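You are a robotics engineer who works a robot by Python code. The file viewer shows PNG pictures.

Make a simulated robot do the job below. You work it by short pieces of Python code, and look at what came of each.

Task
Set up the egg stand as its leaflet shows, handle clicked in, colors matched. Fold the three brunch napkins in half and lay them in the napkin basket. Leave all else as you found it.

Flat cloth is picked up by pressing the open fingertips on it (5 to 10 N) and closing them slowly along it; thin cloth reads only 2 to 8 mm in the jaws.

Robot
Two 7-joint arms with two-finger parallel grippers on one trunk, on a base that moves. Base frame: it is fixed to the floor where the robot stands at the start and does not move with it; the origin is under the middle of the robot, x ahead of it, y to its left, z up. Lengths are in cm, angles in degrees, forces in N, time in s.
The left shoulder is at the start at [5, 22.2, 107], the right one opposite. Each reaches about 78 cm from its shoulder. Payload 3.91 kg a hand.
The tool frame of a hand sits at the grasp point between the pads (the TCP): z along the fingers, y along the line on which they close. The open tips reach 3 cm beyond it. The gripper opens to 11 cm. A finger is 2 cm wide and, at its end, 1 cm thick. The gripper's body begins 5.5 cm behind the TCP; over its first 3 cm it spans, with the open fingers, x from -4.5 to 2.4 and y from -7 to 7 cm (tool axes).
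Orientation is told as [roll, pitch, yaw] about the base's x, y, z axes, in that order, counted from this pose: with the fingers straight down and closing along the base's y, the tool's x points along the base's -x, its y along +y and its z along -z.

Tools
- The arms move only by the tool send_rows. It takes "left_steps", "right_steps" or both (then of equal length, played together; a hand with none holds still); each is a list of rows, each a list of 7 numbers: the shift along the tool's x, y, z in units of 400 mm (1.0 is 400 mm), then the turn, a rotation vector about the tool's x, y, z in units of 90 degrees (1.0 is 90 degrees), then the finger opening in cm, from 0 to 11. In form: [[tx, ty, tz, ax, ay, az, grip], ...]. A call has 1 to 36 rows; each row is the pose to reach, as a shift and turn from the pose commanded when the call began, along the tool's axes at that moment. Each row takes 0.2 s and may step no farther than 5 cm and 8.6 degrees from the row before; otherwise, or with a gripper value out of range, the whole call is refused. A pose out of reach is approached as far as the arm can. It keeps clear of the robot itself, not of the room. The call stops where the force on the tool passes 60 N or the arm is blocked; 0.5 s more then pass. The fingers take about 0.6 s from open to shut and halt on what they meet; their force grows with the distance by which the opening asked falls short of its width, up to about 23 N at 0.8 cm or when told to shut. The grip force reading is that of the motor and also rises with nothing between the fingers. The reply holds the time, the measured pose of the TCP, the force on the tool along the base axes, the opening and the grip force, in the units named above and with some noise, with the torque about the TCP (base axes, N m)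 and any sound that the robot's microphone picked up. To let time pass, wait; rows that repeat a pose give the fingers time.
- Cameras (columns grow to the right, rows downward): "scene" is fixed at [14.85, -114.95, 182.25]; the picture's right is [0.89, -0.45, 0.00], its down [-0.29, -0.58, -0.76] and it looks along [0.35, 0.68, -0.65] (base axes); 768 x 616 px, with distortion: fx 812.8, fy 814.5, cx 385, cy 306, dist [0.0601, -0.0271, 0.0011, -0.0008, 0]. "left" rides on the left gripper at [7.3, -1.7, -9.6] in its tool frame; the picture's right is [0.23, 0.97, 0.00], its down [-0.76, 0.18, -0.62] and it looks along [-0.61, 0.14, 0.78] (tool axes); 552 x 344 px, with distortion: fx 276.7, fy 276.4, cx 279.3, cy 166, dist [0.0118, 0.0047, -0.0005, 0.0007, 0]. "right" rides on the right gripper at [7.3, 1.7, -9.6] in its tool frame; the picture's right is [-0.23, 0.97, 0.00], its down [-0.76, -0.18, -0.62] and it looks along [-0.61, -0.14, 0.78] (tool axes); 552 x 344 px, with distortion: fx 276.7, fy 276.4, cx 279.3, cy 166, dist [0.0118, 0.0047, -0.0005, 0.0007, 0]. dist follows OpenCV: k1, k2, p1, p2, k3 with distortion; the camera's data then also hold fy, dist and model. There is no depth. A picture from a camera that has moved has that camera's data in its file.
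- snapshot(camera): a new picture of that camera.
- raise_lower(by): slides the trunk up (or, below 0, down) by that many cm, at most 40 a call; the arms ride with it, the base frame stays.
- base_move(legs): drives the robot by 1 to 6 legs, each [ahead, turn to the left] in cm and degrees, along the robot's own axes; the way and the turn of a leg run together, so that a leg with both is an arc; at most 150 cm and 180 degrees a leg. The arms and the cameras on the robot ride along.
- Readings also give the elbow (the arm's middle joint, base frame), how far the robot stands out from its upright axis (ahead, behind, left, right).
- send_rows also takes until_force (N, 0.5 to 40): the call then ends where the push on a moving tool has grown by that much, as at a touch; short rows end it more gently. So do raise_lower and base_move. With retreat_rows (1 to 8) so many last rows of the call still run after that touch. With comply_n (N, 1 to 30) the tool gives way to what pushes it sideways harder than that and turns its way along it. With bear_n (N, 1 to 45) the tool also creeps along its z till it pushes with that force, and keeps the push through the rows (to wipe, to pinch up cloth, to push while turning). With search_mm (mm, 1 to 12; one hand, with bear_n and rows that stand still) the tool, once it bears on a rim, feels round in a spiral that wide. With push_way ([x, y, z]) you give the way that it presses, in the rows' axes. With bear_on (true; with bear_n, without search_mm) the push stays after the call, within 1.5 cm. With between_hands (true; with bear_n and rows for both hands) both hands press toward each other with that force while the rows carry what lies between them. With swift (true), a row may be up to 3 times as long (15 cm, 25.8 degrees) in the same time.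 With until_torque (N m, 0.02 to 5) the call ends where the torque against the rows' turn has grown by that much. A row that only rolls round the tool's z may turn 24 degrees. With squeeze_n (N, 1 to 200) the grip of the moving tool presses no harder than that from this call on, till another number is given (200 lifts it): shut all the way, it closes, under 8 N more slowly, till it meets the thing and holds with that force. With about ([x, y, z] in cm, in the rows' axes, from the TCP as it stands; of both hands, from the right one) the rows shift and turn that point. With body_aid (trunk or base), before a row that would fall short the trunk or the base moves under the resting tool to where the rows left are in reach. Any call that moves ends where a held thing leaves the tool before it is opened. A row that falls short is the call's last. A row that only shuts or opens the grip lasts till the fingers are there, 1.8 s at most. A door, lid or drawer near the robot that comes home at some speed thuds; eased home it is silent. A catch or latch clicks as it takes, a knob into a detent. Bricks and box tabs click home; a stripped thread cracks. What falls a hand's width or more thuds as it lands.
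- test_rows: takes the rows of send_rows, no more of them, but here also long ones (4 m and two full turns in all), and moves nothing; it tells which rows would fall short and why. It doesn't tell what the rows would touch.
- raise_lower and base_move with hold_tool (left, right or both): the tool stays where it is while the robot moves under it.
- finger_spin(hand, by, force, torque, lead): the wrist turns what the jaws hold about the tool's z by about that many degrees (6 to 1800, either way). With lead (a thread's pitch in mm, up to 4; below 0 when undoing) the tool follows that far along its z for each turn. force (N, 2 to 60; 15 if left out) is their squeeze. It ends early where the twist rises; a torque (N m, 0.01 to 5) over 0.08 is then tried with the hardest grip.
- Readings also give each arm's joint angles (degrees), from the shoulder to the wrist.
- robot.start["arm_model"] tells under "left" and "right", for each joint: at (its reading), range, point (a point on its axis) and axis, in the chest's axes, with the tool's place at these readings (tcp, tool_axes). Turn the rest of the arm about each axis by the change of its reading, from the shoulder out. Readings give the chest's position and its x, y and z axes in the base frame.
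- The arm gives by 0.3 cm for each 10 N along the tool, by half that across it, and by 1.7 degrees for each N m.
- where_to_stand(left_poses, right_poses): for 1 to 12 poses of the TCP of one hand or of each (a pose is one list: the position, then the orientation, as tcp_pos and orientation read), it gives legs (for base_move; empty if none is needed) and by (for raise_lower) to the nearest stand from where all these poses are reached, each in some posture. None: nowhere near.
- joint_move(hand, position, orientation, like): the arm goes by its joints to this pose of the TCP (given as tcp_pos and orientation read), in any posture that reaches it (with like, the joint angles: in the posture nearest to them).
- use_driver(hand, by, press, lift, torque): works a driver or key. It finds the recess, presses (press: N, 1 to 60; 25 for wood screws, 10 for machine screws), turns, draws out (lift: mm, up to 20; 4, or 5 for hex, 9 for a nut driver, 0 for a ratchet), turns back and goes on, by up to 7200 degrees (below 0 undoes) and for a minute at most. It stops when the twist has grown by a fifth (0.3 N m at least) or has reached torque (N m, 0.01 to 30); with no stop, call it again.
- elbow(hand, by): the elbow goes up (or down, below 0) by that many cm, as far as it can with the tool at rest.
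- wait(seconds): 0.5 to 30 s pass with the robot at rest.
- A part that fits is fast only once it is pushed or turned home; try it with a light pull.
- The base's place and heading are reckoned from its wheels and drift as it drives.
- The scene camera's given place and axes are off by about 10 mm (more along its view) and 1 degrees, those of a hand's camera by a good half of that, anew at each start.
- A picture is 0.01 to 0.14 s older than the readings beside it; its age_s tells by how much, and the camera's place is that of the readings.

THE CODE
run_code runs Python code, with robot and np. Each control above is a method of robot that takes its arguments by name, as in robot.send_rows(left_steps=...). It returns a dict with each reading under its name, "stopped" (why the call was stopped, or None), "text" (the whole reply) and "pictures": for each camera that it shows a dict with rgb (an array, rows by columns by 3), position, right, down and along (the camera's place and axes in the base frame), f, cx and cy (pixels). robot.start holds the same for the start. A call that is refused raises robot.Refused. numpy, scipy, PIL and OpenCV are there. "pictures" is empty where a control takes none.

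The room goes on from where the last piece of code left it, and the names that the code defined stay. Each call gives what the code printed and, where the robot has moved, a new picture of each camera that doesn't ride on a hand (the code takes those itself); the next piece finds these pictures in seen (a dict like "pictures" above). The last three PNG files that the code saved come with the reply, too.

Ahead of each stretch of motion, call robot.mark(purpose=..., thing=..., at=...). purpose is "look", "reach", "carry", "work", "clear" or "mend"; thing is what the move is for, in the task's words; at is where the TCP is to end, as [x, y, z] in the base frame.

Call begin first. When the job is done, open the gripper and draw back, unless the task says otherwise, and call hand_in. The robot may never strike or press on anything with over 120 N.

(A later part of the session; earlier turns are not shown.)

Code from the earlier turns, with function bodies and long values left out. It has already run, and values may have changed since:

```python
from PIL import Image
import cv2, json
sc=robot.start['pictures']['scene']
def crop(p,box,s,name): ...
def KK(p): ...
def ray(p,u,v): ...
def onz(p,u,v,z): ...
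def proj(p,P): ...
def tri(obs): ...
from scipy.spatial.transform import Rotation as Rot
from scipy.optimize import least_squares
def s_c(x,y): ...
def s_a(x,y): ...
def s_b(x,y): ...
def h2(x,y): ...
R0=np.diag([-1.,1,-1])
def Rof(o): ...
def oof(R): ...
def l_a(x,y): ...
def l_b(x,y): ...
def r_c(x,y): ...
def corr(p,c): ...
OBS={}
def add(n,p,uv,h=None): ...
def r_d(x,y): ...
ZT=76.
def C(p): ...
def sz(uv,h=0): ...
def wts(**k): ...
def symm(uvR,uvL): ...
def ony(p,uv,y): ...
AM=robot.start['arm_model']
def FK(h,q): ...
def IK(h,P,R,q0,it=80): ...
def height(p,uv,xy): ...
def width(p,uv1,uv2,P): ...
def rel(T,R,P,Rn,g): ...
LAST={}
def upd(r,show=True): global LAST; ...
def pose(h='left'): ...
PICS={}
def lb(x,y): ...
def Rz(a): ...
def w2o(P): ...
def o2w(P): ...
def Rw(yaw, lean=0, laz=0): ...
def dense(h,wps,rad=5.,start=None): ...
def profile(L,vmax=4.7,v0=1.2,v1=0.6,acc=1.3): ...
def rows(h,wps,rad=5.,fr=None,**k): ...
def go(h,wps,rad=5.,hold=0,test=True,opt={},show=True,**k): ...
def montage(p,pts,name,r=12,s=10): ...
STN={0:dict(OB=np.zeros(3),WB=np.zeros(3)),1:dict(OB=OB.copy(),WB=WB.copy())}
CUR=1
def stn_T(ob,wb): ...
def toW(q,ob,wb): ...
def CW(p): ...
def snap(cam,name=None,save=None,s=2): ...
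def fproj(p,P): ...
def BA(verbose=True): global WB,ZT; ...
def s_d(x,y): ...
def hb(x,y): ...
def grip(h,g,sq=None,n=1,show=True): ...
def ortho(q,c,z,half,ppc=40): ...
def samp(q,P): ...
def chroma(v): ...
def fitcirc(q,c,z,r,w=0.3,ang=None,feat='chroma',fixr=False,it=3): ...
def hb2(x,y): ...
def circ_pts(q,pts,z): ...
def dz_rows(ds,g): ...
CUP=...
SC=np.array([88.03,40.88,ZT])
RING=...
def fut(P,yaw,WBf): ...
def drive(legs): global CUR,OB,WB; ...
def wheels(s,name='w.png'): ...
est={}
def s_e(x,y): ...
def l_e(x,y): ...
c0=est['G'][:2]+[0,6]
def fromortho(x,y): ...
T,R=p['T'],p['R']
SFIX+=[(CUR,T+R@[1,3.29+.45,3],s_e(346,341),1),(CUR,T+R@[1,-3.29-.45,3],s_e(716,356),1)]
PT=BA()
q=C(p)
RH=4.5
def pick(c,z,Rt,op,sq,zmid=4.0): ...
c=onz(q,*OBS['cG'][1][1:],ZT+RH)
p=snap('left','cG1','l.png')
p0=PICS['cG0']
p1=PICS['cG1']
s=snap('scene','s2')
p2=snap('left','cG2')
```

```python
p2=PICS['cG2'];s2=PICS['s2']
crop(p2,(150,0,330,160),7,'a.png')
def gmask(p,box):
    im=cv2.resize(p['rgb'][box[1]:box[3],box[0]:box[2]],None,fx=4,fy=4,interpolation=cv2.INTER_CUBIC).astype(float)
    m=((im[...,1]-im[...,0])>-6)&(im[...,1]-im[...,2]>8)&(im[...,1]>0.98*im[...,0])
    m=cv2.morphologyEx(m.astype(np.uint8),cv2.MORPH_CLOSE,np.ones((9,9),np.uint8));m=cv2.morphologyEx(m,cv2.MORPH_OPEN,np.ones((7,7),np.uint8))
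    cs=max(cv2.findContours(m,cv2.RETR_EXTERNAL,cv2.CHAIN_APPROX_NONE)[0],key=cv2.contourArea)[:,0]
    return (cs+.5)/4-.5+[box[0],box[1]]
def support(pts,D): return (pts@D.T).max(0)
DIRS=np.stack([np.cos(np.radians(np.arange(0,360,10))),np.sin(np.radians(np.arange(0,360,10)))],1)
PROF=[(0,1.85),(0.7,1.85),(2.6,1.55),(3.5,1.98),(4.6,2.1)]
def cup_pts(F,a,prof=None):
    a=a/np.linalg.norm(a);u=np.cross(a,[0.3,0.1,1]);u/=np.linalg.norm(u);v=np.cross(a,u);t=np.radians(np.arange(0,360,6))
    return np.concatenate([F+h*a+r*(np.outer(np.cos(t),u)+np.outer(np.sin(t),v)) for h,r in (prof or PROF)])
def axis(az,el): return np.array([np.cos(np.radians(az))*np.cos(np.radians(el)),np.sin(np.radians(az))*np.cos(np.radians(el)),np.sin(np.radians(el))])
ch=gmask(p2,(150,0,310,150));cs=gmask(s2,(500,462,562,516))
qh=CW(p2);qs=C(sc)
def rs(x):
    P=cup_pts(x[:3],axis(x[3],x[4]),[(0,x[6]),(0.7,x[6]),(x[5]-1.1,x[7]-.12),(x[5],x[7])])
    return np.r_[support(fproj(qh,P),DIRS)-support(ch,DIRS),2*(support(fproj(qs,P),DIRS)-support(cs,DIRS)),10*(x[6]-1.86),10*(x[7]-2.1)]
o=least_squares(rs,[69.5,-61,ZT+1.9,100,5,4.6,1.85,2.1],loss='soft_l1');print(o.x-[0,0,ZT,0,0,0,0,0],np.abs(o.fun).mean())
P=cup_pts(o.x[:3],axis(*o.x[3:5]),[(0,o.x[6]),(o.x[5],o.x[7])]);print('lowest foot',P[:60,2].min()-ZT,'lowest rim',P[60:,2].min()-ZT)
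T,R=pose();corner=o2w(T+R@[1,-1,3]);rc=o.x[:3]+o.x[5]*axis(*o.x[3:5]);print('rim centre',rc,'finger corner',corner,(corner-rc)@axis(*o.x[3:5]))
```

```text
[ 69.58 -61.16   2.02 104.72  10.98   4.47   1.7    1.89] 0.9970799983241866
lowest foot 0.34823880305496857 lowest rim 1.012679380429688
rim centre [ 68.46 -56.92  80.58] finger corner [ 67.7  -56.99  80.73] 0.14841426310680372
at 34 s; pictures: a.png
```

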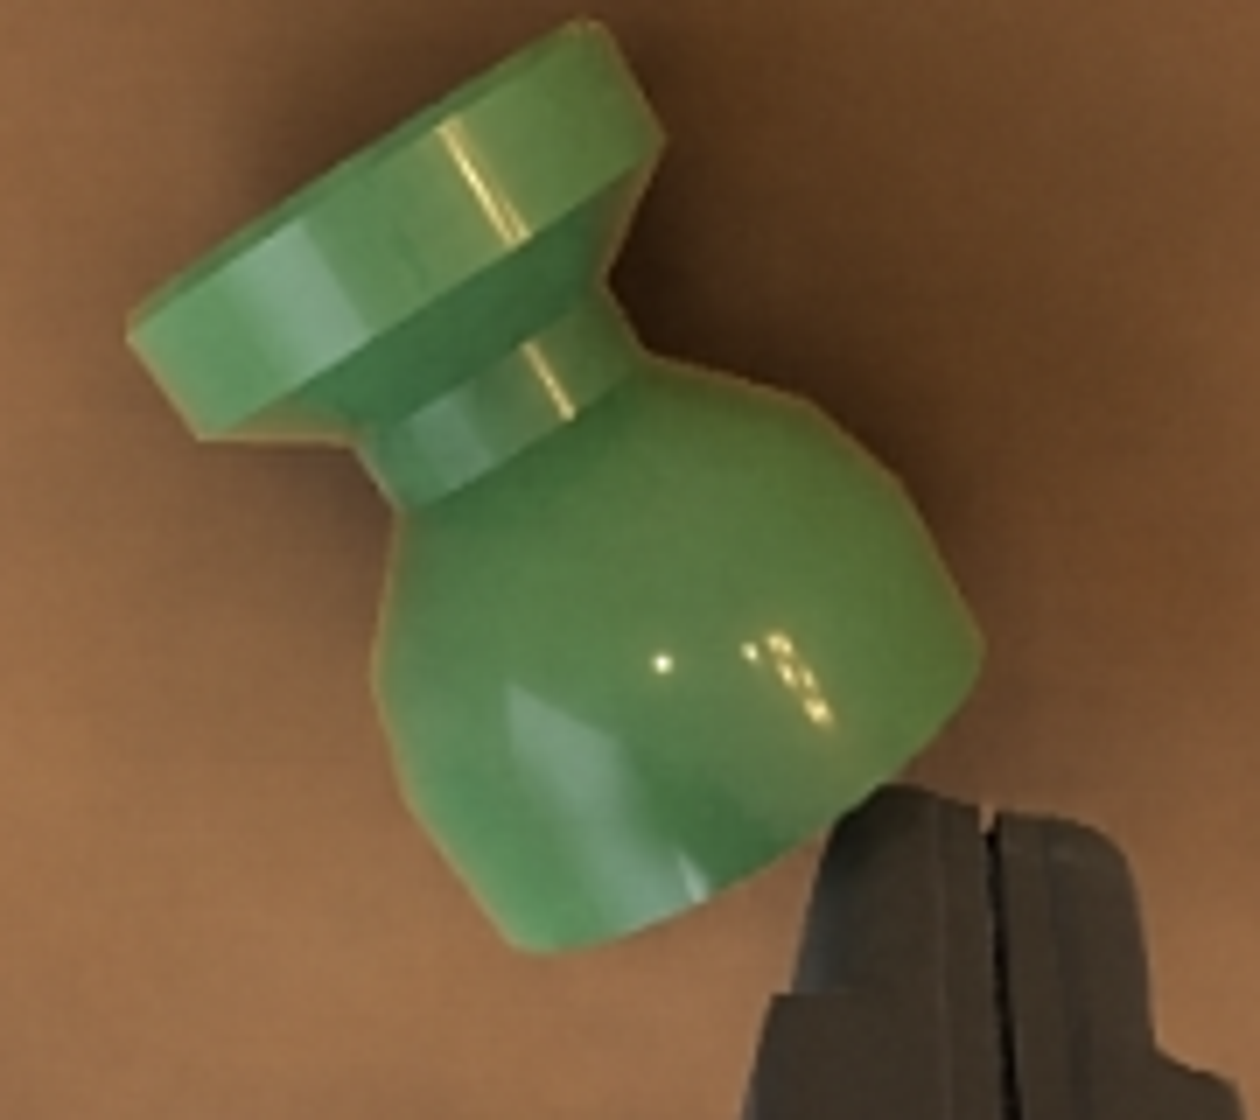

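```python
def sync():
    pass
T,R=pose()
robot.mark(purpose='mend',thing='green egg cup',at=list(T+[-.5,1.2,0]))
d=np.array([-.4,.92,0])
upd(robot.send_rows(left_steps=[rel(T,R,T+d*s,R,0) for s in (.15,.3,.45,.6,.9,1.3)],until_force=8))
s=snap('scene','s3');crop(s,(440,390,620,530),7,'b.png')
p=snap('left','cG3','l.png')
```

```text
t 35.1 stop None | base [18.03, -1.41, -93.9] chest z 107.11
  left [63.23, -57.64, 83.76] [0.0, 0.0, 56.2] F [0.8, 0.7, -1.1] gap 0.0 gf 0.0 q [70.7, 50.9, -59.0, 49.7, -109.4, 94.0, -35.0]
  > left joints allow a turn about the tool's z of: [130.0, -210.0]
at 35 s; pictures: scene, b.png, l.png
```

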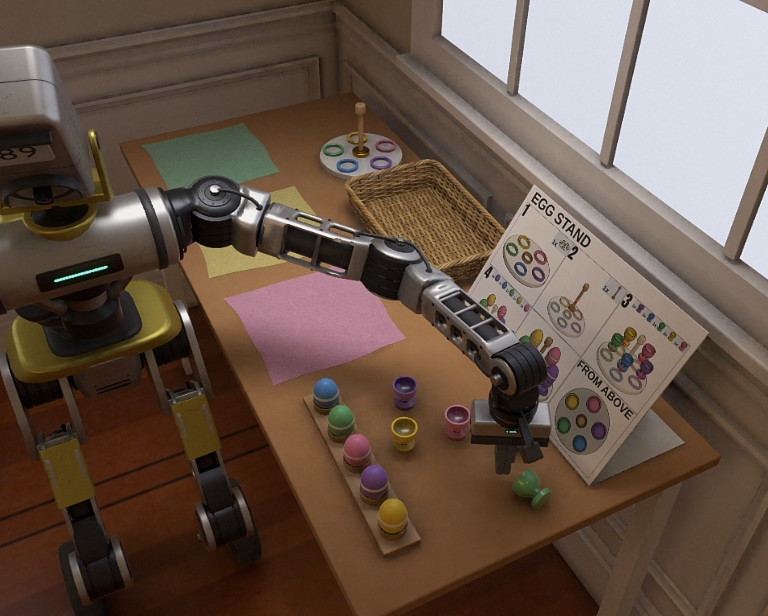

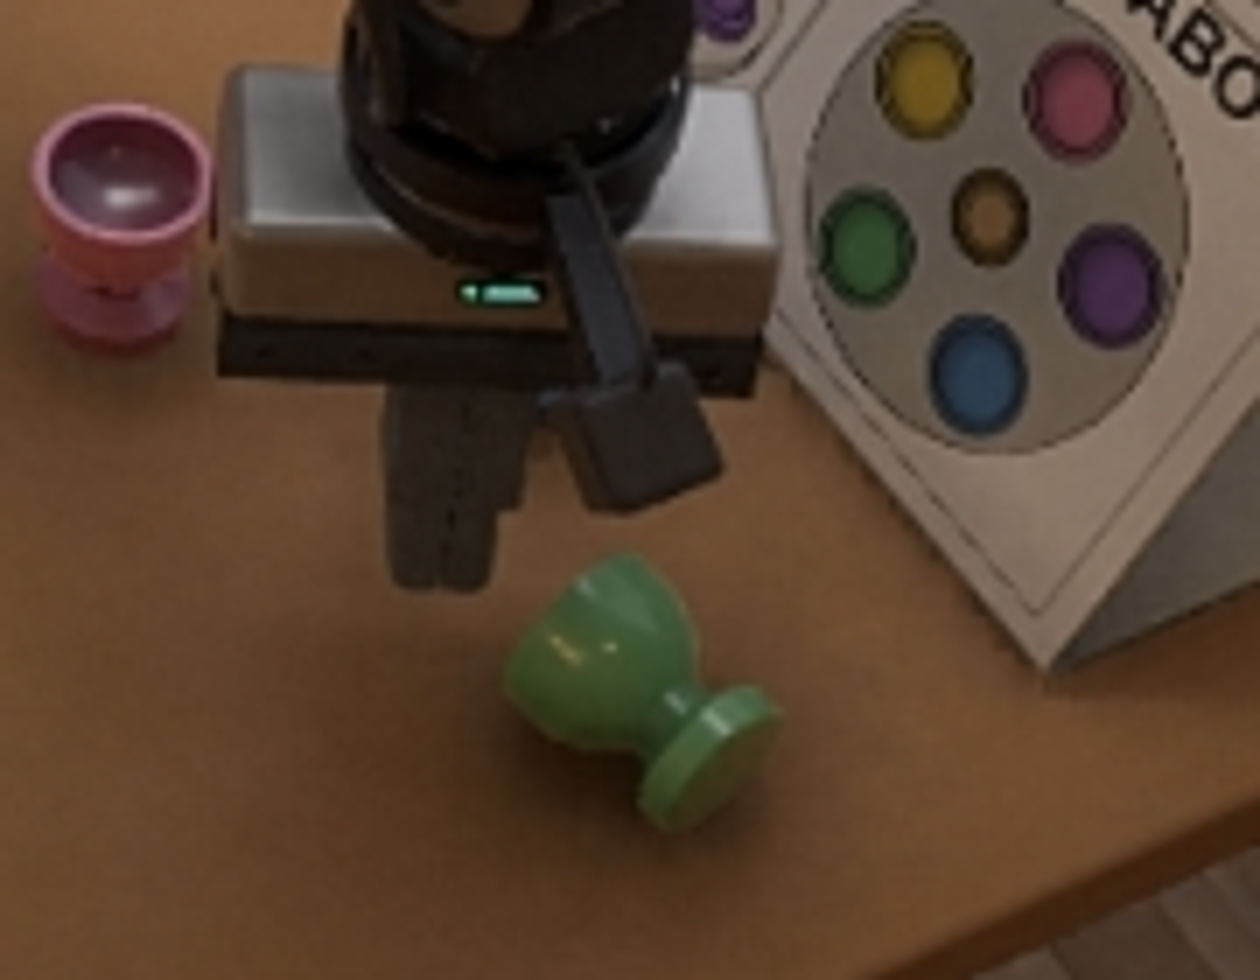

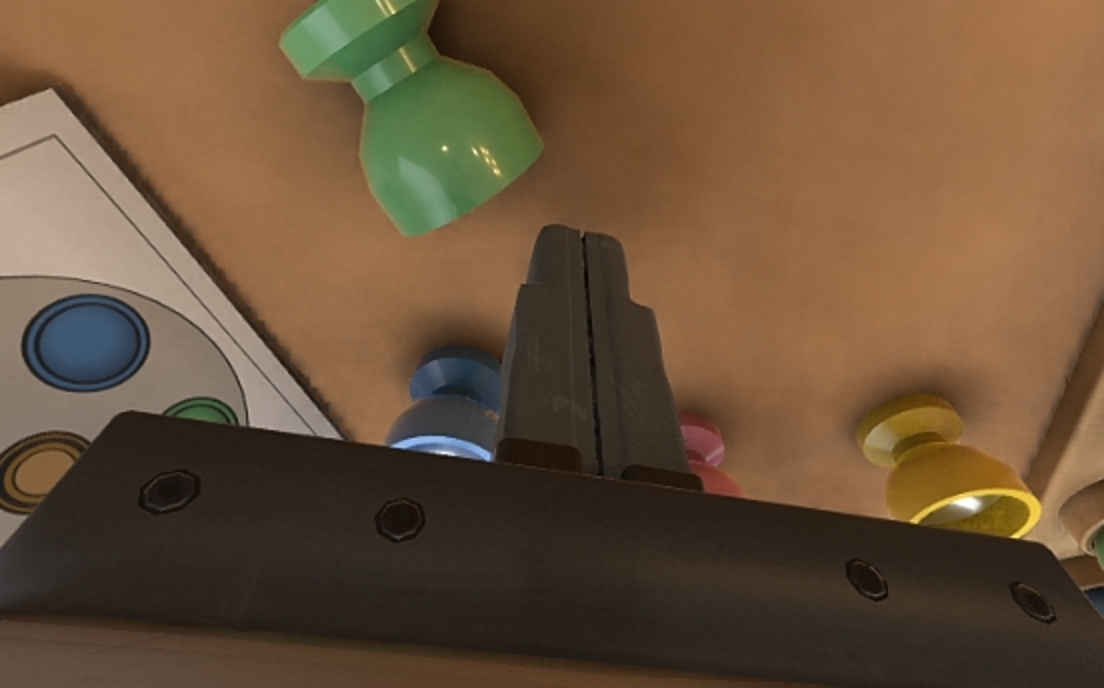

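```python
OB=np.array(LAST['robot x, y, heading']);
# keep the same reckoned-to-table mapping
R_,t_=stn_T(STN[CUR]['OB'],STN[CUR]['WB']);w=R_@[OB[0],OB[1],0]+t_;WB=np.array([w[0],w[1],STN[CUR]['WB'][2]+OB[2]-STN[CUR]['OB'][2]]);print(WB)
CUP['B']=PT['cB'];CUP['Y']=PT['cY']
T,R=pose();cb=w2o(CUP['B'])
robot.mark(purpose='reach',thing='blue egg cup',at=[cb[0],cb[1],ZT+6])
go('left',[(T+[0,0.3,5.5],R,3),([cb[0],cb[1],ZT+10.5],Rw(36),8.2)],rad=3,vmax=3.5)
p=snap('left','cB0','l.png');q=C(p)
def rimfit(q,c,z=None):
    z=ZT+RH if z is None else z
    az=np.degrees(np.arctan2(*(np.array(c[:2])-q['position'][:2])[::-1]))
    a=fitcirc(q,c,z,2.1,w=.3,feat='chroma',ang=az+np.arange(-105,106,3),fixr=True)
    b=fitcirc(q,a[0],z,1.78,w=.15,feat='rgb',ang=np.arange(0,360,4))
    return a,b
print(rimfit(q,cb),cb)
```

```text
[ 17.38  -1.79 -89.56]
t 37.3 stop None | base [18.03, -1.41, -93.9] chest z 107.11
  left [69.56, -52.44, 88.18] [0.1, -0.2, 31.5] F [0.8, 0.2, -0.7] gap 8.3 gf 0.0 q [71.9, 63.7, -58.5, 57.7, -105.1, 98.5, -63.8]
  > left joints allow a turn about the tool's z of: [110.0, -240.0]
((array([ 69.58, -52.5 ,   2.1 ]), 64, 71), (array([ 69.54, -52.55,   1.81]), 86, 90)) [ 69.51 -52.42  82.17]
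at 37 s; pictures: scene, l.png
```

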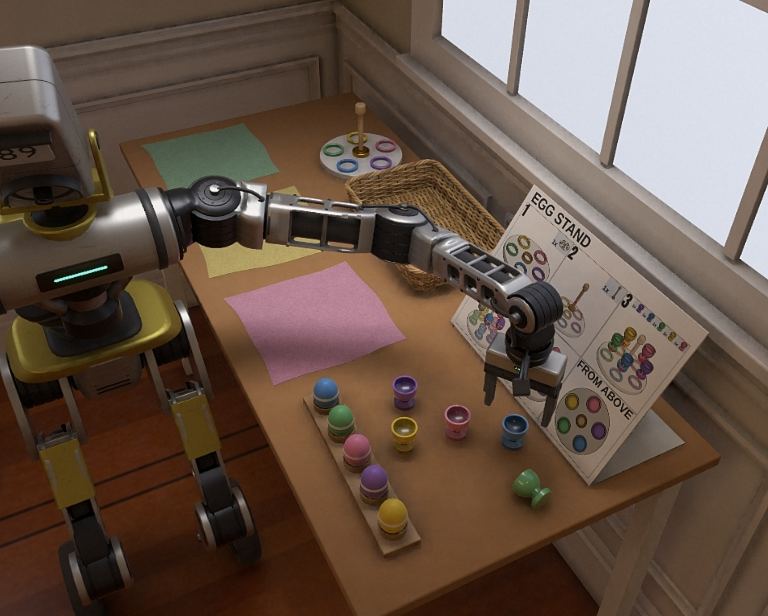

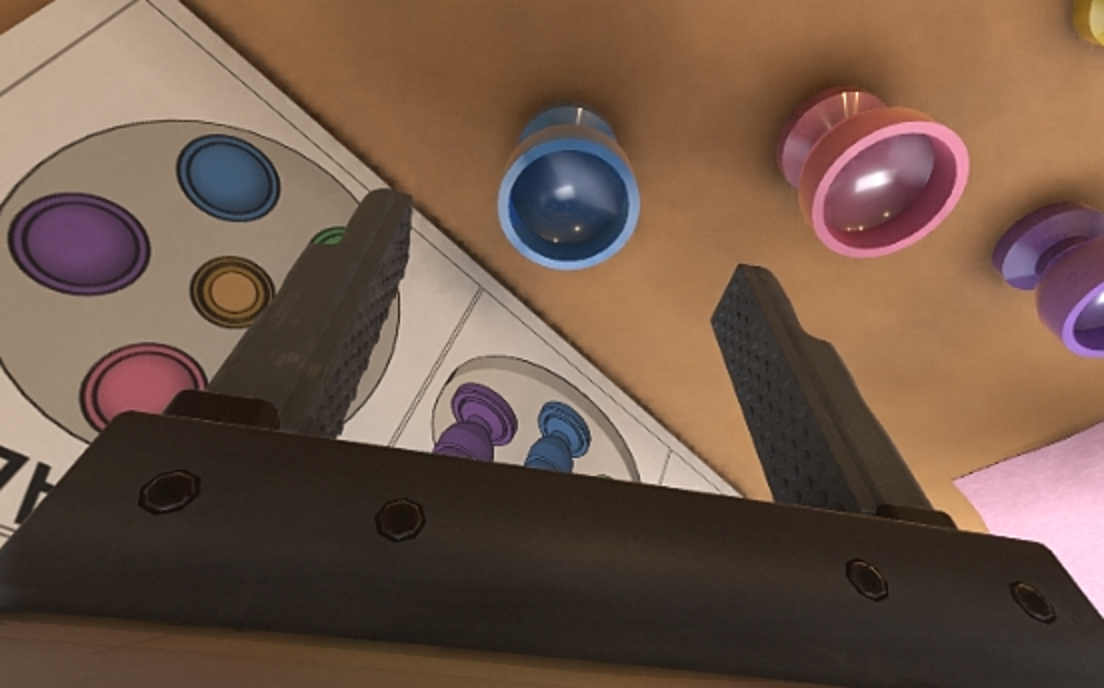

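```python
def pick(c,z,Rt,op,sq):
    T,R=pose()
    r=go('left',[([c[0],c[1],(T[2]+z)/2+.8],Rt,op),([c[0],c[1],z],Rt,op)],rad=1,vmax=2.5,opt=dict(until_force=7))
    if r['stopped'] or abs(r['left_tcp_pos'][2]-z)>.3: raise RuntimeError('descent blocked')
    return grip('left',0,sq=sq)
pick([69.55,-52.53],ZT+5.7,Rw(36),8.2,8)
p=snap('left','cB1','l.png')
```

```text
t 39.8 stop None | base [18.03, -1.41, -93.9] chest z 107.11
  left [69.52, -52.56, 83.33] [-0.1, 0.2, 31.5] F [1.3, 1.0, -0.8] gap 8.3 gf 0.1 q [66.0, 63.1, -59.1, 56.6, -103.8, 91.5, -64.1]
  > left joints allow a turn about the tool's z of: [100.0, -240.0]
t 43.1 stop None | base [18.03, -1.41, -93.9] chest z 107.11
  left [69.52, -52.57, 83.41] [-0.1, 0.2, 31.5] F [1.4, 0.9, -0.7] gap 4.09 gf 6.8 q [66.1, 63.1, -59.1, 56.6, -103.8, 91.6, -64.1]
  > left joints allow a turn about the tool's z of: [100.0, -240.0]
at 43 s; pictures: scene, l.png
```

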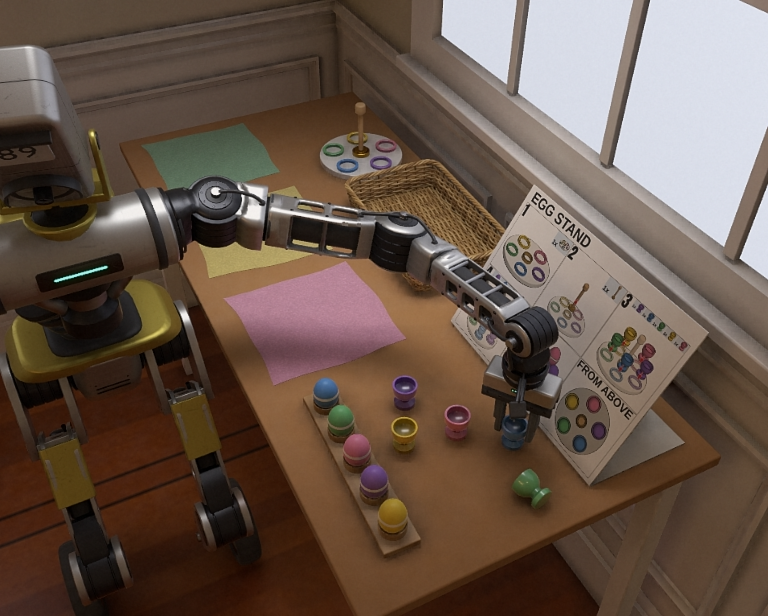

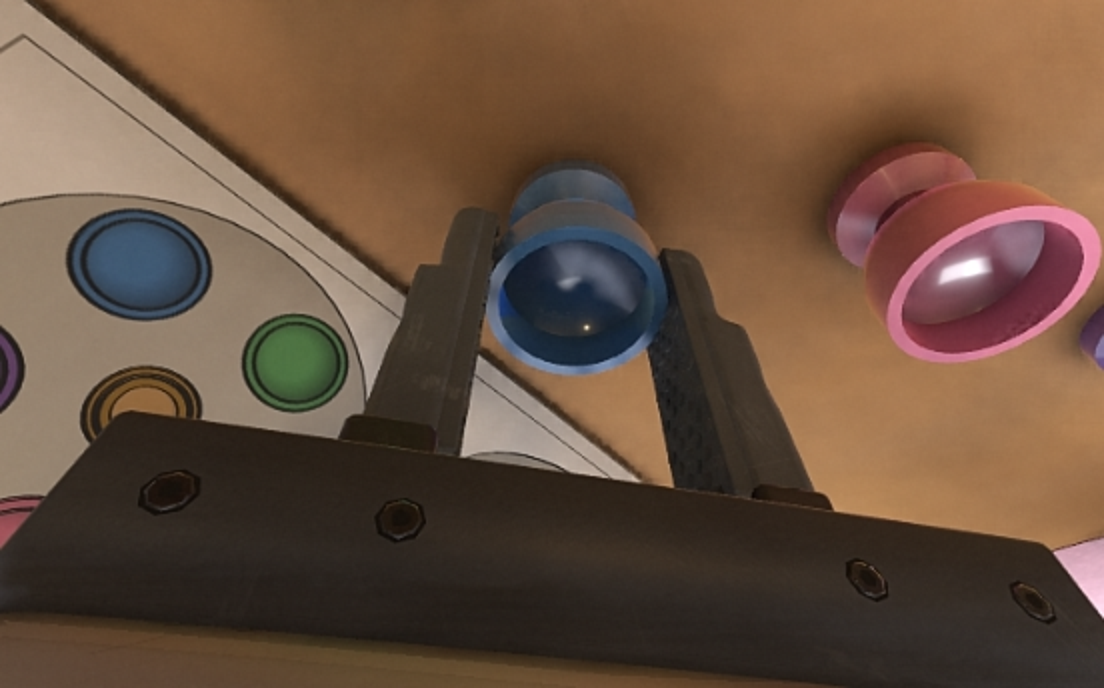

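```python
def held_cup(p,dz):
    # rim centre and foot centre in the tool's frame; dz = foot bottom below the TCP
    q=C(p);T,R=p['T'],p['R']
    zr=T[2]-dz+RH
    b=fitcirc(q,T,zr,1.8,w=.25,feat='rgb');b=fitcirc(q,b[0],zr,b[0][2],w=.1,feat='rgb')
    return b,R.T@(np.r_[b[0][:2],zr]-T)
DZ=PICS['cB1']['T'][2]-ZT
print(DZ,held_cup(PICS['cB1'],DZ))
T,R=pose()
tgt=RING['B']
robot.mark(purpose='carry',thing='blue egg cup',at=list(w2o(tgt+[0,0,1.6+DZ])))
go('left',[(T+[0,0,4],R),(T+[-2,4,10.5],R)],rad=3,vmax=3.5)
drive([[-11.8,0]])
wp=[(w2o([73,5,ZT+16.5]),Rw(36)),(w2o(tgt+[-1,-3,16.5]),Rw(36)),(w2o(tgt+[0,0,13.5]),Rw(36)),(w2o(tgt+[0,0,1.6+DZ+3.0]),Rw(36))]
go('left',wp,rad=8)
p=snap('left','cB2','l.png')
```

```text
5.699841807777872 ((array([ 69.58, -52.47,   1.82]), 69, 90), array([-0.11,  0.06,  1.2 ]))
t 44.7 stop None | base [18.03, -1.41, -93.9] chest z 107.11
  left [67.49, -48.51, 93.92] [-0.2, 0.2, 31.5] F [0.8, 1.4, -2.4] gap 4.07 gf 6.7 q [73.2, 72.0, -55.3, 74.4, -100.2, 106.2, -55.2]
  > left joints allow a turn about the tool's z of: [110.0, -230.0]
t 46.2 stop None | base [19.08, 9.54, -94.1] chest z 107.11
  left [68.16, -37.17, 93.9] [-0.1, 0.2, 31.4] F [0.0, 1.0, -1.0] gap 4.07 gf 7.0 q [73.2, 72.0, -55.3, 74.2, -100.3, 106.2, -55.3]
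WB guess [ 17.6    9.2  -89.76]
TEST: left hand would fall short: row 11, 12, 13, 14, 15, 16, 17, 18, 19, 20 (row 11: joint 2, 6 at its end (1 is at the shoulder); short by 2.4 cm and 0.0 degrees; another posture of the arm reaches the last pose; with body_aid the robot looks for a place from which the rows are in reach)
Traceback (most recent call last):
  File "code33", line 16, in <module>
    go('left',wp,rad=8)
    ~~^^^^^^^^^^^^^^^^^
  File "code13", line 43, in go
    if 'every row is in reach' not in t: print('TEST:',t);raise RuntimeError('not in reach')
                                                          ^^^^^^^^^^^^^^^^^^^^^^^^^^^^^^^^^^
RuntimeError: not in reach
at 46 s; pictures: scene
```

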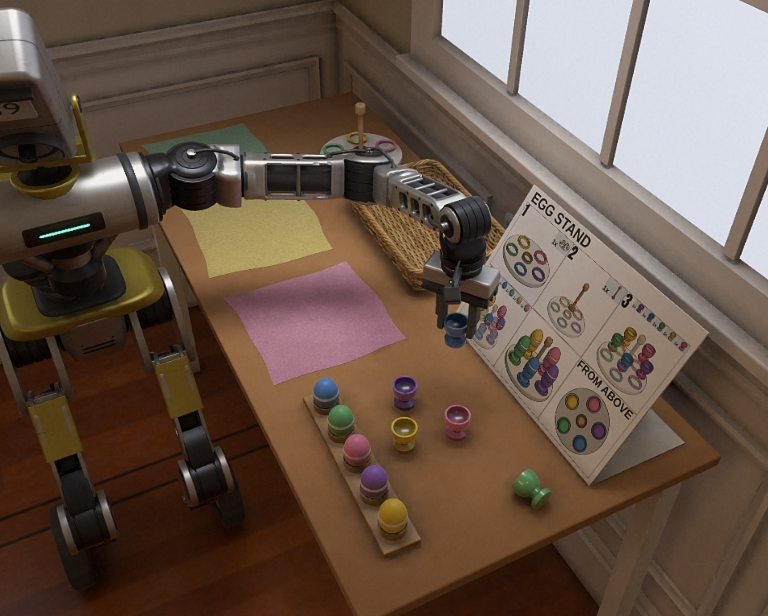

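```python
def chest(): return np.array(LAST['chest position']),np.array(LAST['chest axes']).T
def family(h,P,R,q0=None,cp=None):
    c,A=cp if cp is not None else chest();Pc=A.T@(np.array(P)-c);Rc=A.T@R;out=[];rng=np.random.default_rng(0)
    q0=np.array(LAST[h+'_joint angles']) if q0 is None else q0
    for k in range(40):
        q,e=IK(h,Pc,Rc,q0+rng.normal(0,35,7),it=60)
        if e<.1: out.append(np.r_[FK(h,q)[3][3][2]+c[2],q])
    out=np.array(sorted(out,key=lambda r:r[0]));return out
np.set_printoptions(linewidth=160)
F=family('left',w2o(tgt+[0,0,10]),Rw(36));print(np.round(F[::3]))
for name,wp in dict(
  a=[(w2o([72,-20,ZT+16]),Rw(36)),(w2o([90,8,ZT+16]),Rw(50)),(w2o(tgt+[0,-4,16]),Rw(45)),(w2o(tgt+[0,0,10.3]),Rw(36))],
  b=[(w2o([73,5,ZT+14.5]),Rw(36)),(w2o(tgt+[-1,-3,14.5]),Rw(36)),(w2o(tgt+[0,0,10.3]),Rw(36))],
  c=[(w2o([73,5,ZT+16]),Rw(80)),(w2o(tgt+[-1,-3,16]),Rw(100)),(w2o(tgt+[0,0,10.3]),Rw(100))],
  d=[(w2o([73,5,ZT+16]),Rw(150)),(w2o(tgt+[-1,-3,16]),Rw(250)),(w2o(tgt+[0,0,10.3]),Rw(250))]).items():
    try: print(name,robot.test_rows(left_steps=rows('left',wp,rad=8))['text'])
    except Exception as e: print(name,e)
print(LAST['left_elbow'])
```

```text
[[  97.  -63.   33.  125.   56. -141.  112. -163.]
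 [ 104.  -54.   78. -138.   56.  -77.  -97.  -29.]
 [ 118.   59.  143. -133.   56.  -28.   64. -168.]
 [ 118.   59.  143. -133.   56.  -27.   64. -168.]
 [ 118.   58.  143. -134.   56.  -26.   63. -169.]
 [ 118.   58.  143. -135.   56.  -25.   63. -169.]]
a every row is in reach
b left hand would fall short: row 11, 12, 13, 14, 15, 16, 17, 18, 19, 20 (row 11: joint 2, 6 at its end (1 is at the shoulder); short by 2.2 cm and 0.0 degrees; another posture of the arm reaches the last pose; with body_aid the robot looks for a place from which the rows are in reach)
c left hand would fall short: row 11, 12, 13, 14, 15, 16, 17, 18, 19, 20 (row 11: joint 2, 6 at its end (1 is at the shoulder); short by 2.3 cm and 2.0 degrees; another posture of the arm reaches the last pose; with body_aid the robot looks for a place from which the rows are in reach)
d left hand would fall short: row 17, 18, 19, 20, 21, 22, 23, 24, 25, 26, 27, 28, 29, 30, 31, 32 (row 17: joint 2, 6 at its end (1 is at the shoulder); short by 0.4 cm and 1.0 degrees; another posture of the arm reaches the last pose; with body_aid the robot looks for a place from which the rows are in reach)
[67.8, -9.3, 105.1]
at 46 s; pictures: scene
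```

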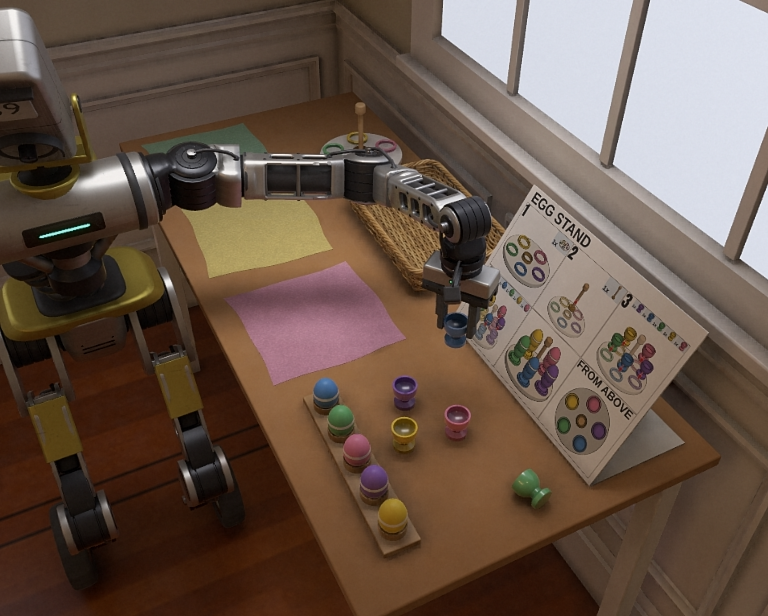

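```python
def selfmotion(h,Pc,Rc,q0,n=90,step=4.):
    m=AM[h];rg=np.array(m['range']);old=m['range'];m['range']=[[-400,400]]*7
    q,e=IK(h,Pc,Rc,q0,it=150);out=[]
    if e>.1: m['range']=old;return None
    for sg in (1,-1):
        qq=q.copy();prev=None
        for k in range(n):
            p_,R_,ax,pt=FK(h,qq);J=np.vstack([np.cross(ax,p_-pt).T,ax.T]);nv=np.linalg.svd(J)[2][-1]
            if prev is None: nv=nv*sg*np.sign(nv[4])
            elif nv@prev<0: nv=-nv
            prev=nv;out.append(np.r_[sg*k,pt[3][2],np.minimum(qq-rg[:,0],rg[:,1]-qq).min(),qq])
            qq,e=IK(h,Pc,Rc,qq+step*nv,it=8)
    m['range']=old;out=np.array(out);return out[np.argsort(out[:,0])]
def at_base(P,yaw,wb,dz=0,lean=0,laz=0):
    A=Rz(wb[2]);ax=np.array([np.sin(np.radians(laz)),-np.cos(np.radians(laz)),0])
    return A.T@(np.array(P)-[wb[0],wb[1],107.1+dz]),A.T@Rot.from_rotvec(ax*np.radians(lean)).as_matrix()@Rz(yaw)@R0
q0=np.array([77,131,-76,53,-86,98,-108.])
for wb,dz in (([17.6,9.2,-90],0),([17.6,9.2,-90],7),([17.6,34,-90],0)):
  for h in (7.3,16):
    F=selfmotion('left',*at_base(tgt+[0,0,h],36,wb,dz),q0,n=45);print(wb,dz,h);print(np.round(F[F[:,2]>-3][::4]))
```

```text
[17.6, 9.2, -90] 0 7.3
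[[ -26.  -13.   -3.  129.  141.  -42.   55. -165.  114. -175.]
 [ -22.  -12.    2.  124.  145.  -49.   55. -153.  112. -169.]
 [ -18.  -11.   -1.  119.  148.  -57.   55. -142.  109. -165.]
 [  13.    6.   -2.   74.  149. -119.   55.  -56.   70. -159.]
 [  17.    7.    0.   69.  147. -127.   55.  -44.   66. -162.]
 [  21.    9.    4.   65.  143. -134.   55.  -32.   63. -167.]
 [  25.   10.   -0.   60.  140. -141.   55.  -20.   60. -172.]]
[17.6, 9.2, -90] 0 16
[[ -18.   -6.   -3.  109.  144.  -48.   54. -140.  118. -164.]
 [ -14.   -5.   -0.  105.  147.  -55.   54. -128.  114. -160.]
 [  17.   11.   -3.   60.  150. -118.   54.  -42.   75. -163.]
 [  21.   13.    0.   55.  147. -126.   54.  -30.   72. -168.]
 [  25.   14.   -1.   50.  144. -133.   54.  -19.   70. -173.]]
[17.6, 9.2, -90] 7 7.3
[[ -25.  -15.   -2.  134.  144.  -48.   50. -164.  104. -174.]
 [ -21.  -14.   -0.  129.  147.  -56.   50. -152.  102. -170.]
 [ -17.  -13.   -3.  124.  150.  -64.   50. -141.   99. -165.]
 [  11.    1.   -1.   86.  148. -123.   50.  -63.   66. -158.]
 [  15.    2.    2.   81.  145. -131.   50.  -51.   62. -161.]
 [  19.    4.    5.   77.  142. -139.   50.  -39.   59. -165.]
 [  23.    4.    1.   73.  138. -146.   50.  -27.   56. -170.]]
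[17.6, 9.2, -90] 7 16
[[ -26.  -12.   -2.  127.  141.  -41.   55. -165.  116. -174.]
 [ -22.  -11.    1.  123.  144.  -48.   55. -153.  114. -169.]
 [ -18.  -10.   -0.  118.  147.  -55.   55. -141.  111. -164.]
 [  14.    7.   -2.   71.  149. -119.   55.  -53.   70. -160.]
 [  18.    9.    0.   66.  147. -127.   55.  -41.   67. -163.]
 [  22.   10.    4.   61.  143. -134.   55.  -29.   64. -168.]
 [  26.   11.   -1.   57.  140. -141.   55.  -17.   62. -173.]]
[17.6, 34, -90] 0 7.3
[[ -16.  -15.   -2.  131.  145.  -85.   92. -127.  117. -118.]
 [ -12.  -12.    1.  122.  146.  -87.   92. -117.  111. -114.]
 [  -8.   -9.    1.  112.  146.  -90.   92. -108.  103. -110.]
 [  -4.   -5.    1.  102.  146.  -93.   92. -100.   94. -108.]
 [   0.   -1.    2.   92.  145.  -95.   92.  -92.   86. -107.]
 [   3.    2.    2.   84.  145.  -97.   92.  -85.   79. -108.]
 [   7.    6.    3.   74.  144. -100.   92.  -77.   71. -109.]
 [  11.    9.    5.   64.  142. -102.   92.  -68.   63. -112.]
 [  15.   12.    7.   54.  140. -103.   92.  -59.   56. -116.]
 [  19.   14.    8.   45.  139. -105.   92.  -48.   50. -121.]
 [  23.   16.   10.   37.  137. -105.   92.  -38.   45. -128.]
 [  27.   17.   12.   29.  135. -106.   92.  -26.   42. -135.]
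 [  31.   18.   13.   21.  134. -106.   92.  -15.   40. -143.]
 [  35.   18.   14.   14.  133. -106.   92.   -4.   39. -152.]
 [  39.   18.   12.    7.  131. -105.   92.    8.   39. -160.]
 [  43.   18.    4.   -1.  130. -105.   92.   19.   40. -168.]]
[17.6, 34, -90] 0 16
[[ -10.   -7.   -2.  110.  141.  -75.   91. -107.  117. -110.]
 [  -6.   -3.    4.  100.  143.  -77.   91.  -98.  109. -108.]
 [  -2.    0.    2.   90.  145.  -80.   91.  -90.  100. -107.]
 [   1.    4.    1.   82.  146.  -82.   91.  -83.   94. -108.]
 [   5.    8.    0.   72.  147.  -85.   91.  -75.   85. -109.]
 [   9.   11.   -0.   62.  147.  -88.   91.  -66.   77. -112.]
 [  13.   15.   -0.   53.  147.  -91.   91.  -57.   70. -116.]
 [  17.   17.   -0.   43.  147.  -94.   91.  -48.   63. -122.]
 [  21.   19.    0.   35.  147.  -96.   91.  -37.   58. -128.]
 [  25.   21.    1.   26.  146.  -98.   91.  -27.   54. -135.]
 [  29.   22.    2.   19.  145. -101.   91.  -16.   52. -143.]
 [  33.   22.    4.   11.  143. -102.   91.   -4.   51. -151.]
 [  37.   22.    5.    3.  142. -104.   91.    7.   51. -159.]
 [  41.   22.    5.   -4.  140. -106.   91.   18.   52. -167.]]
at 46 s; pictures: none, as the robot has not moved
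```

```python
def best(P,yaw,by,dz,q0=np.array([124,140,-45,52,-150,105,-120.]),lean=0,laz=0,show=False):
    F=selfmotion('left',*at_base(P,yaw,[17.6,by,-90],dz,lean,laz),q0,n=36,step=5)
    if F is None: return None
    G=F[(F[:,5]>-95)]
    if show: print(np.round(F[F[:,2]>-3][::3]))
    return np.round(G[G[:,2].argmax()][1:])
for dz in (8,12):
  print('dz',dz)
  for n,yaw,by in (('B',251,9.2),('B',36,9.2),('G',178,16),('V',109,18),('Y',107,30),('P',36,35),('P',181,35)):
    print(n,yaw,by,[best(RING[n]+[0,0,h],yaw,by,dz) for h in (7.3,16.5)])
```

```text
dz 8
B 251 9.2 [array([ -15.,    1.,  133.,  146.,  -51.,   49., -160.,  102.,   42.]), array([ -12.,    2.,  123.,  145.,  -49.,   55., -152.,  113.,   46.])]
B 36 9.2 [array([ -15.,    0.,  131.,  147.,  -54.,   49., -157.,  101., -171.]), array([ -12.,    2.,  123.,  144.,  -48.,   55., -153.,  113., -169.])]
G 178 16 [array([ -14.,    2.,  131.,  144.,  -48.,   45., -162.,  100.,  -33.]), array([ -11.,    3.,  122.,  143.,  -45.,   51., -157.,  112.,  -30.])]
V 109 18 [array([ -13.,   12.,  134.,  135.,  -70.,   44., -149.,   98.,  -83.]), array([  -7.,   11.,  113.,  136.,  -74.,   50., -124.,  103.,  -73.])]
Y 107 30 [array([ -13.,   12.,  133.,  135.,  -69.,   42., -148.,   97.,  -86.]), array([  -7.,   11.,  113.,  136.,  -71.,   48., -127.,  103.,  -77.])]
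P 36 35 [array([  -9.,   25.,  130.,  122.,  -95.,   34., -126.,   89., -141.]), array([  -1.,   25.,   93.,  122.,  -94.,   42.,  -90.,   88., -134.])]
P 181 35 [array([  -9.,   25.,  130.,  122.,  -95.,   34., -126.,   89.,    4.]), array([ -0.,  25.,  91., 122., -95.,  42., -88.,  87.,  11.])]
dz 12
B 251 9.2 [array([ -16.,    1.,  135.,  146.,  -54.,   44., -160.,   95.,   41.]), array([ -14.,    3.,  129.,  144.,  -47.,   53., -160.,  109.,   42.])]
B 36 9.2 [array([ -15.,   -0.,  132.,  147.,  -58.,   44., -154.,   94., -172.]), array([ -13.,    1.,  127.,  146.,  -51.,   53., -155.,  109., -170.])]
G 178 16 [array([ -15.,    2.,  133.,  144.,  -50.,   39., -162.,   93.,  -34.]), array([ -13.,    3.,  128.,  143.,  -45.,   50., -161.,  108.,  -32.])]
V 109 18 [array([ -14.,   12.,  137.,  135.,  -73.,   37., -150.,   91.,  -84.]), array([ -11.,   12.,  126.,  135.,  -70.,   48., -140.,  103.,  -78.])]
Y 107 30 [array([ -13.,   13.,  135.,  134.,  -72.,   35., -149.,   90.,  -88.]), array([ -11.,   12.,  126.,  135.,  -67.,   47., -143.,  103.,  -83.])]
P 36 35 [array([ -11.,   22.,  142.,  121.,  -93.,   24., -140.,   84., -147.]), array([  -6.,   24.,  113.,  122.,  -94.,   40., -110.,   91., -136.])]
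P 181 35 [array([ -11.,   22.,  142.,  121.,  -94.,   24., -138.,   84.,   -2.]), array([  -6.,   24.,  113.,  122.,  -93.,   40., -110.,   91.,    9.])]
at 46 s; pictures: none, as the robot has not moved
```

```python
wp=[(w2o([72,-20,ZT+16.2]),Rw(40)),(w2o([90,8,ZT+16.2]),Rw(52)),(w2o(tgt+[0,-4,16]),Rw(50)),(w2o(tgt+[0,0,10.3]),Rw(48))]
for off in ([0,0],[-1,1],[1,1],[-1,-1]):
    print(off,robot.test_rows(left_steps=rows('left',wp+[(w2o(tgt+[*off,7.0]),Rw(48))],rad=8))['text'])
go('left',wp,rad=8,vmax=4.2)
p=snap('left','cB2','l.png')
```

```text
[0, 0] every row is in reach
[-1, 1] every row is in reach
[1, 1] every row is in reach
[-1, -1] every row is in reach
t 52.0 stop None | base [19.22, 10.14, -94.4] chest z 107.09
  left [85.97, 32.2, 87.9] [0.1, 0.0, 43.7] F [1.3, 0.5, -1.3] gap 4.07 gf 6.7 q [60.1, 144.5, -130.4, 56.2, -31.6, 64.9, -154.3]
  > left joints allow a turn about the tool's z of: [20.0, -340.0]
at 52 s; pictures: scene, l.png
```

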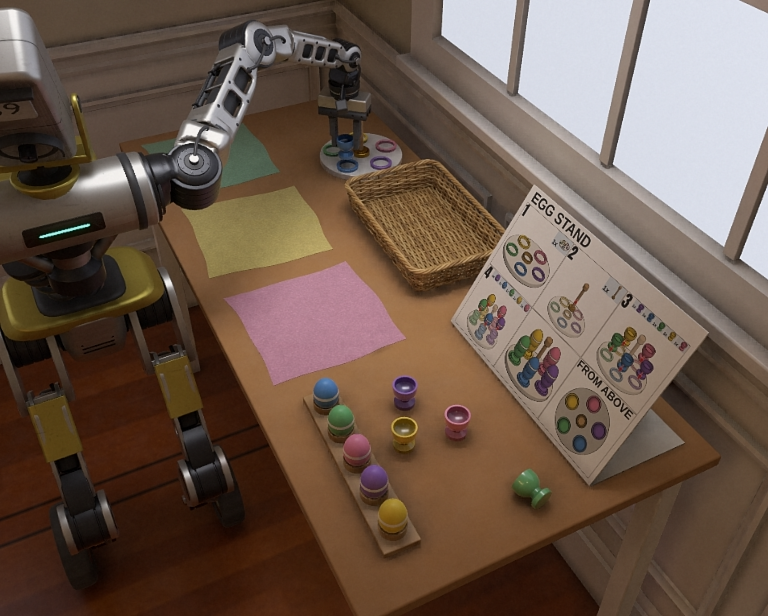

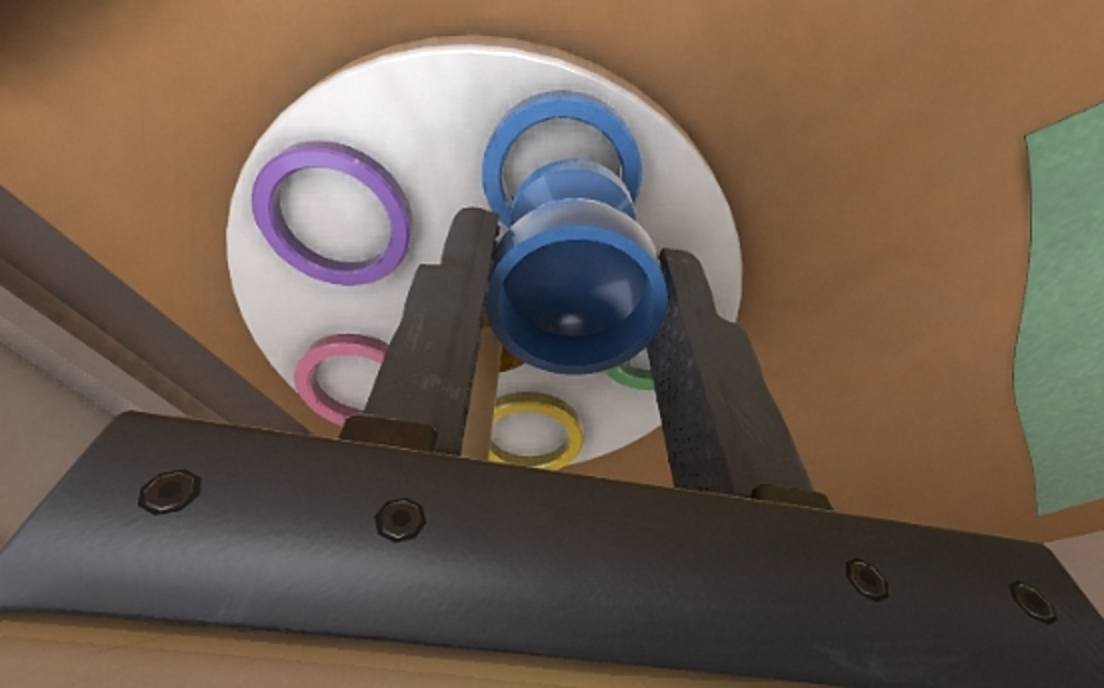

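```python
from scipy.ndimage import gaussian_filter1d as gf
HUE=dict(B=105,V=135,P=168,Y=24,G=65)
def tool_mask(p,held=None):
    q=C(p);T,R=p['T'],p['R'];m=np.zeros(p['rgb'].shape[:2],np.uint8);g=p.get('gap',4.2)/2
    for s in(1,-1):
        P=np.array([[x,s*y,z] for x in(-1.2,1.2) for y,z in((g-.2,3.2),(g+1.2,3.2),(g+1.9,0.5),(g-.2,-5),(g+2.3,-5))])
        cv2.fillConvexPoly(m,cv2.convexHull(np.round(fproj(q,T+P@R.T)).astype(np.int32)),1)
    cv2.fillPoly(m,[np.array([[0,260],[58,201],[530,266],[552,295],[552,344],[0,344]],np.int32)],1)
    if held is not None: cv2.fillConvexPoly(m,cv2.convexHull(np.round(fproj(q,held)).astype(np.int32)),1)
    return cv2.dilate(m,np.ones((3,3),np.uint8))
def ring_edges(q,c,ro,ri,ztop,zbot):
    A=np.radians(np.arange(0,360,6));D=np.stack([np.cos(A),np.sin(A)],1);out=[]
    for r,sg in((ro,1),(ri,-1)):
        P=c[:2]+r*D;facing=(sg*D*(q['position'][:2]-P)).sum(1)>0
        out.append((np.c_[P,np.where(facing,zbot,ztop)],sg*D))
    return np.concatenate([o[0] for o in out]),np.concatenate([o[1] for o in out])
def stand_fit(p,c0,a0,empty,held=None,ro=2.62,ri=2.02,dbg=None,occ=None):
    q=C(p);m=tool_mask(p,held)
    if occ is not None: m=m|occ
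    x=np.array([c0[0],c0[1],a0],float);AZ=dict(P=0,Y=72,G=144,B=216,V=288)
    for w in(1.2,.6,.25,.2):
        E=[]
        for n in empty:
            u=np.array([np.cos(np.radians(x[2]+AZ[n])),np.sin(np.radians(x[2]+AZ[n]))]);c=x[:2]+6.8*u
            P,N=ring_edges(q,c,ro,ri,ZT+2.1,ZT+1.6);ts=np.arange(-w-.15,w+.151,.025)
            S=P[:,None,:]+ts[None,:,None]*np.c_[N,np.zeros(len(N))][:,None,:]
            v,ok=samp(q,S);uv=fproj(q,S);mm=m[np.clip(uv[...,1].round().astype(int),0,343),np.clip(uv[...,0].round().astype(int),0,551)]>0
            hsv=cv2.cvtColor(np.clip(v,0,255).astype(np.uint8),cv2.COLOR_RGB2HSV).astype(float)
            sat=(v.max(-1)-v.min(-1));dh=np.abs((hsv[...,0]-HUE[n]+90)%180-90)
            g=-gf(sat,2,axis=1,order=1,mode='nearest');k=6
            for i in range(len(P)):
                val=np.zeros(len(ts),bool)
                val[k:-k]=(dh[i,:-2*k]<12)&(hsv[i,:-2*k,1]>70)&(hsv[i,2*k:,1]<60)&ok[i,:-2*k]&ok[i,2*k:]&~mm[i,:-2*k]&~mm[i,2*k:]
                if not val.any():continue
                j=np.argmax(np.where(val,g[i],-1))
                if g[i,j]>1.5: E.append((n,P[i,:2]-x[:2],N[i],ts[j],S[i,j]))
        Pm=np.array([e[1] for e in E]);N=np.array([e[2] for e in E]);t=np.array([e[3] for e in E])
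        J=np.c_[N,np.radians(N[:,1]*Pm[:,0]-N[:,0]*Pm[:,1])]
        o=least_squares(lambda d:np.r_[J@d-t,d[2]*.02],np.zeros(3),loss='cauchy',f_scale=max(.04,w/6));x+=o.x
    res=J@o.x-t;names=np.array([e[0] for e in E])
    print('stand',x,'n',{n:int((names==n).sum()) for n in empty},'mad',np.median(np.abs(res)).round(3),'bias',np.median(res).round(3))
    for n in empty:
        k=names==n
        if k.sum()>25: print('   own shift',n,least_squares(lambda d:N[k]@d+res[k],np.zeros(2),loss='cauchy',f_scale=.04).x)
    if dbg:
        im=cv2.resize(p['rgb'],None,fx=3,fy=3,interpolation=cv2.INTER_CUBIC)
        for e in E: cv2.circle(im,tuple(int(a) for a in np.round((fproj(q,e[4])+.5)*3-.5)),1,(255,0,0),-1)
        Image.fromarray(im).save(dbg)
    return x,{n:x[:2]+6.8*np.array([np.cos(np.radians(x[2]+a)),np.sin(np.radians(x[2]+a))]) for n,a in AZ.items()}
def foot_fit(p,c,zb):
    q=C(p);az=np.degrees(np.arctan2(*(q['position'][:2]-np.array(c[:2]))[::-1]))
    return fitcirc(q,c,zb,1.87,w=.25,ang=az+np.arange(-70,71,3),fixr=True)
p=PICS['cB2'];p['gap']=LAST['left_finger_gap'];T,R=p['T'],p['R']
b,off=held_cup(p,DZ);print(b,off)
held=cup_pts(np.r_[b[0][:2],T[2]-DZ],np.array([0,0,1.]))
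x,rc=stand_fit(p,w2o(SC),.4+OB[2]-WB[2],'BVPYG',held,dbg='a.png');print(rc['B'],w2o(RING['B']))
print('foot',foot_fit(p,b[0],T[2]-DZ),'at pick',foot_fit(PICS['cB1'],[69.58,-52.47],ZT),held_cup(PICS['cB1'],DZ)[0])
Image.fromarray(ortho(C(p),rc['B'],ZT+2.1,5,100)).save('b.png')
```

```text
(array([85.97, 32.32,  1.82]), 49, 90) [-0.08  0.08  1.2 ]
stand [91.91 35.6  -4.  ] n {'B': 68, 'V': 104, 'P': 13, 'Y': 79, 'G': 5} mad 0.054 bias -0.001
   own shift B [-0.03  0.02]
   own shift V [ 0.06 -0.05]
   own shift Y [0.04 0.08]
[86.15 31.99] [85.94 32.19 77.68]
foot (array([85.96, 32.34,  1.87]), 32, 47) at pick (array([ 69.59, -52.46,   1.87]), 31, 47) (array([ 69.58, -52.47,   1.82]), 69, 90)
at 52 s; pictures: a.png, b.png
```

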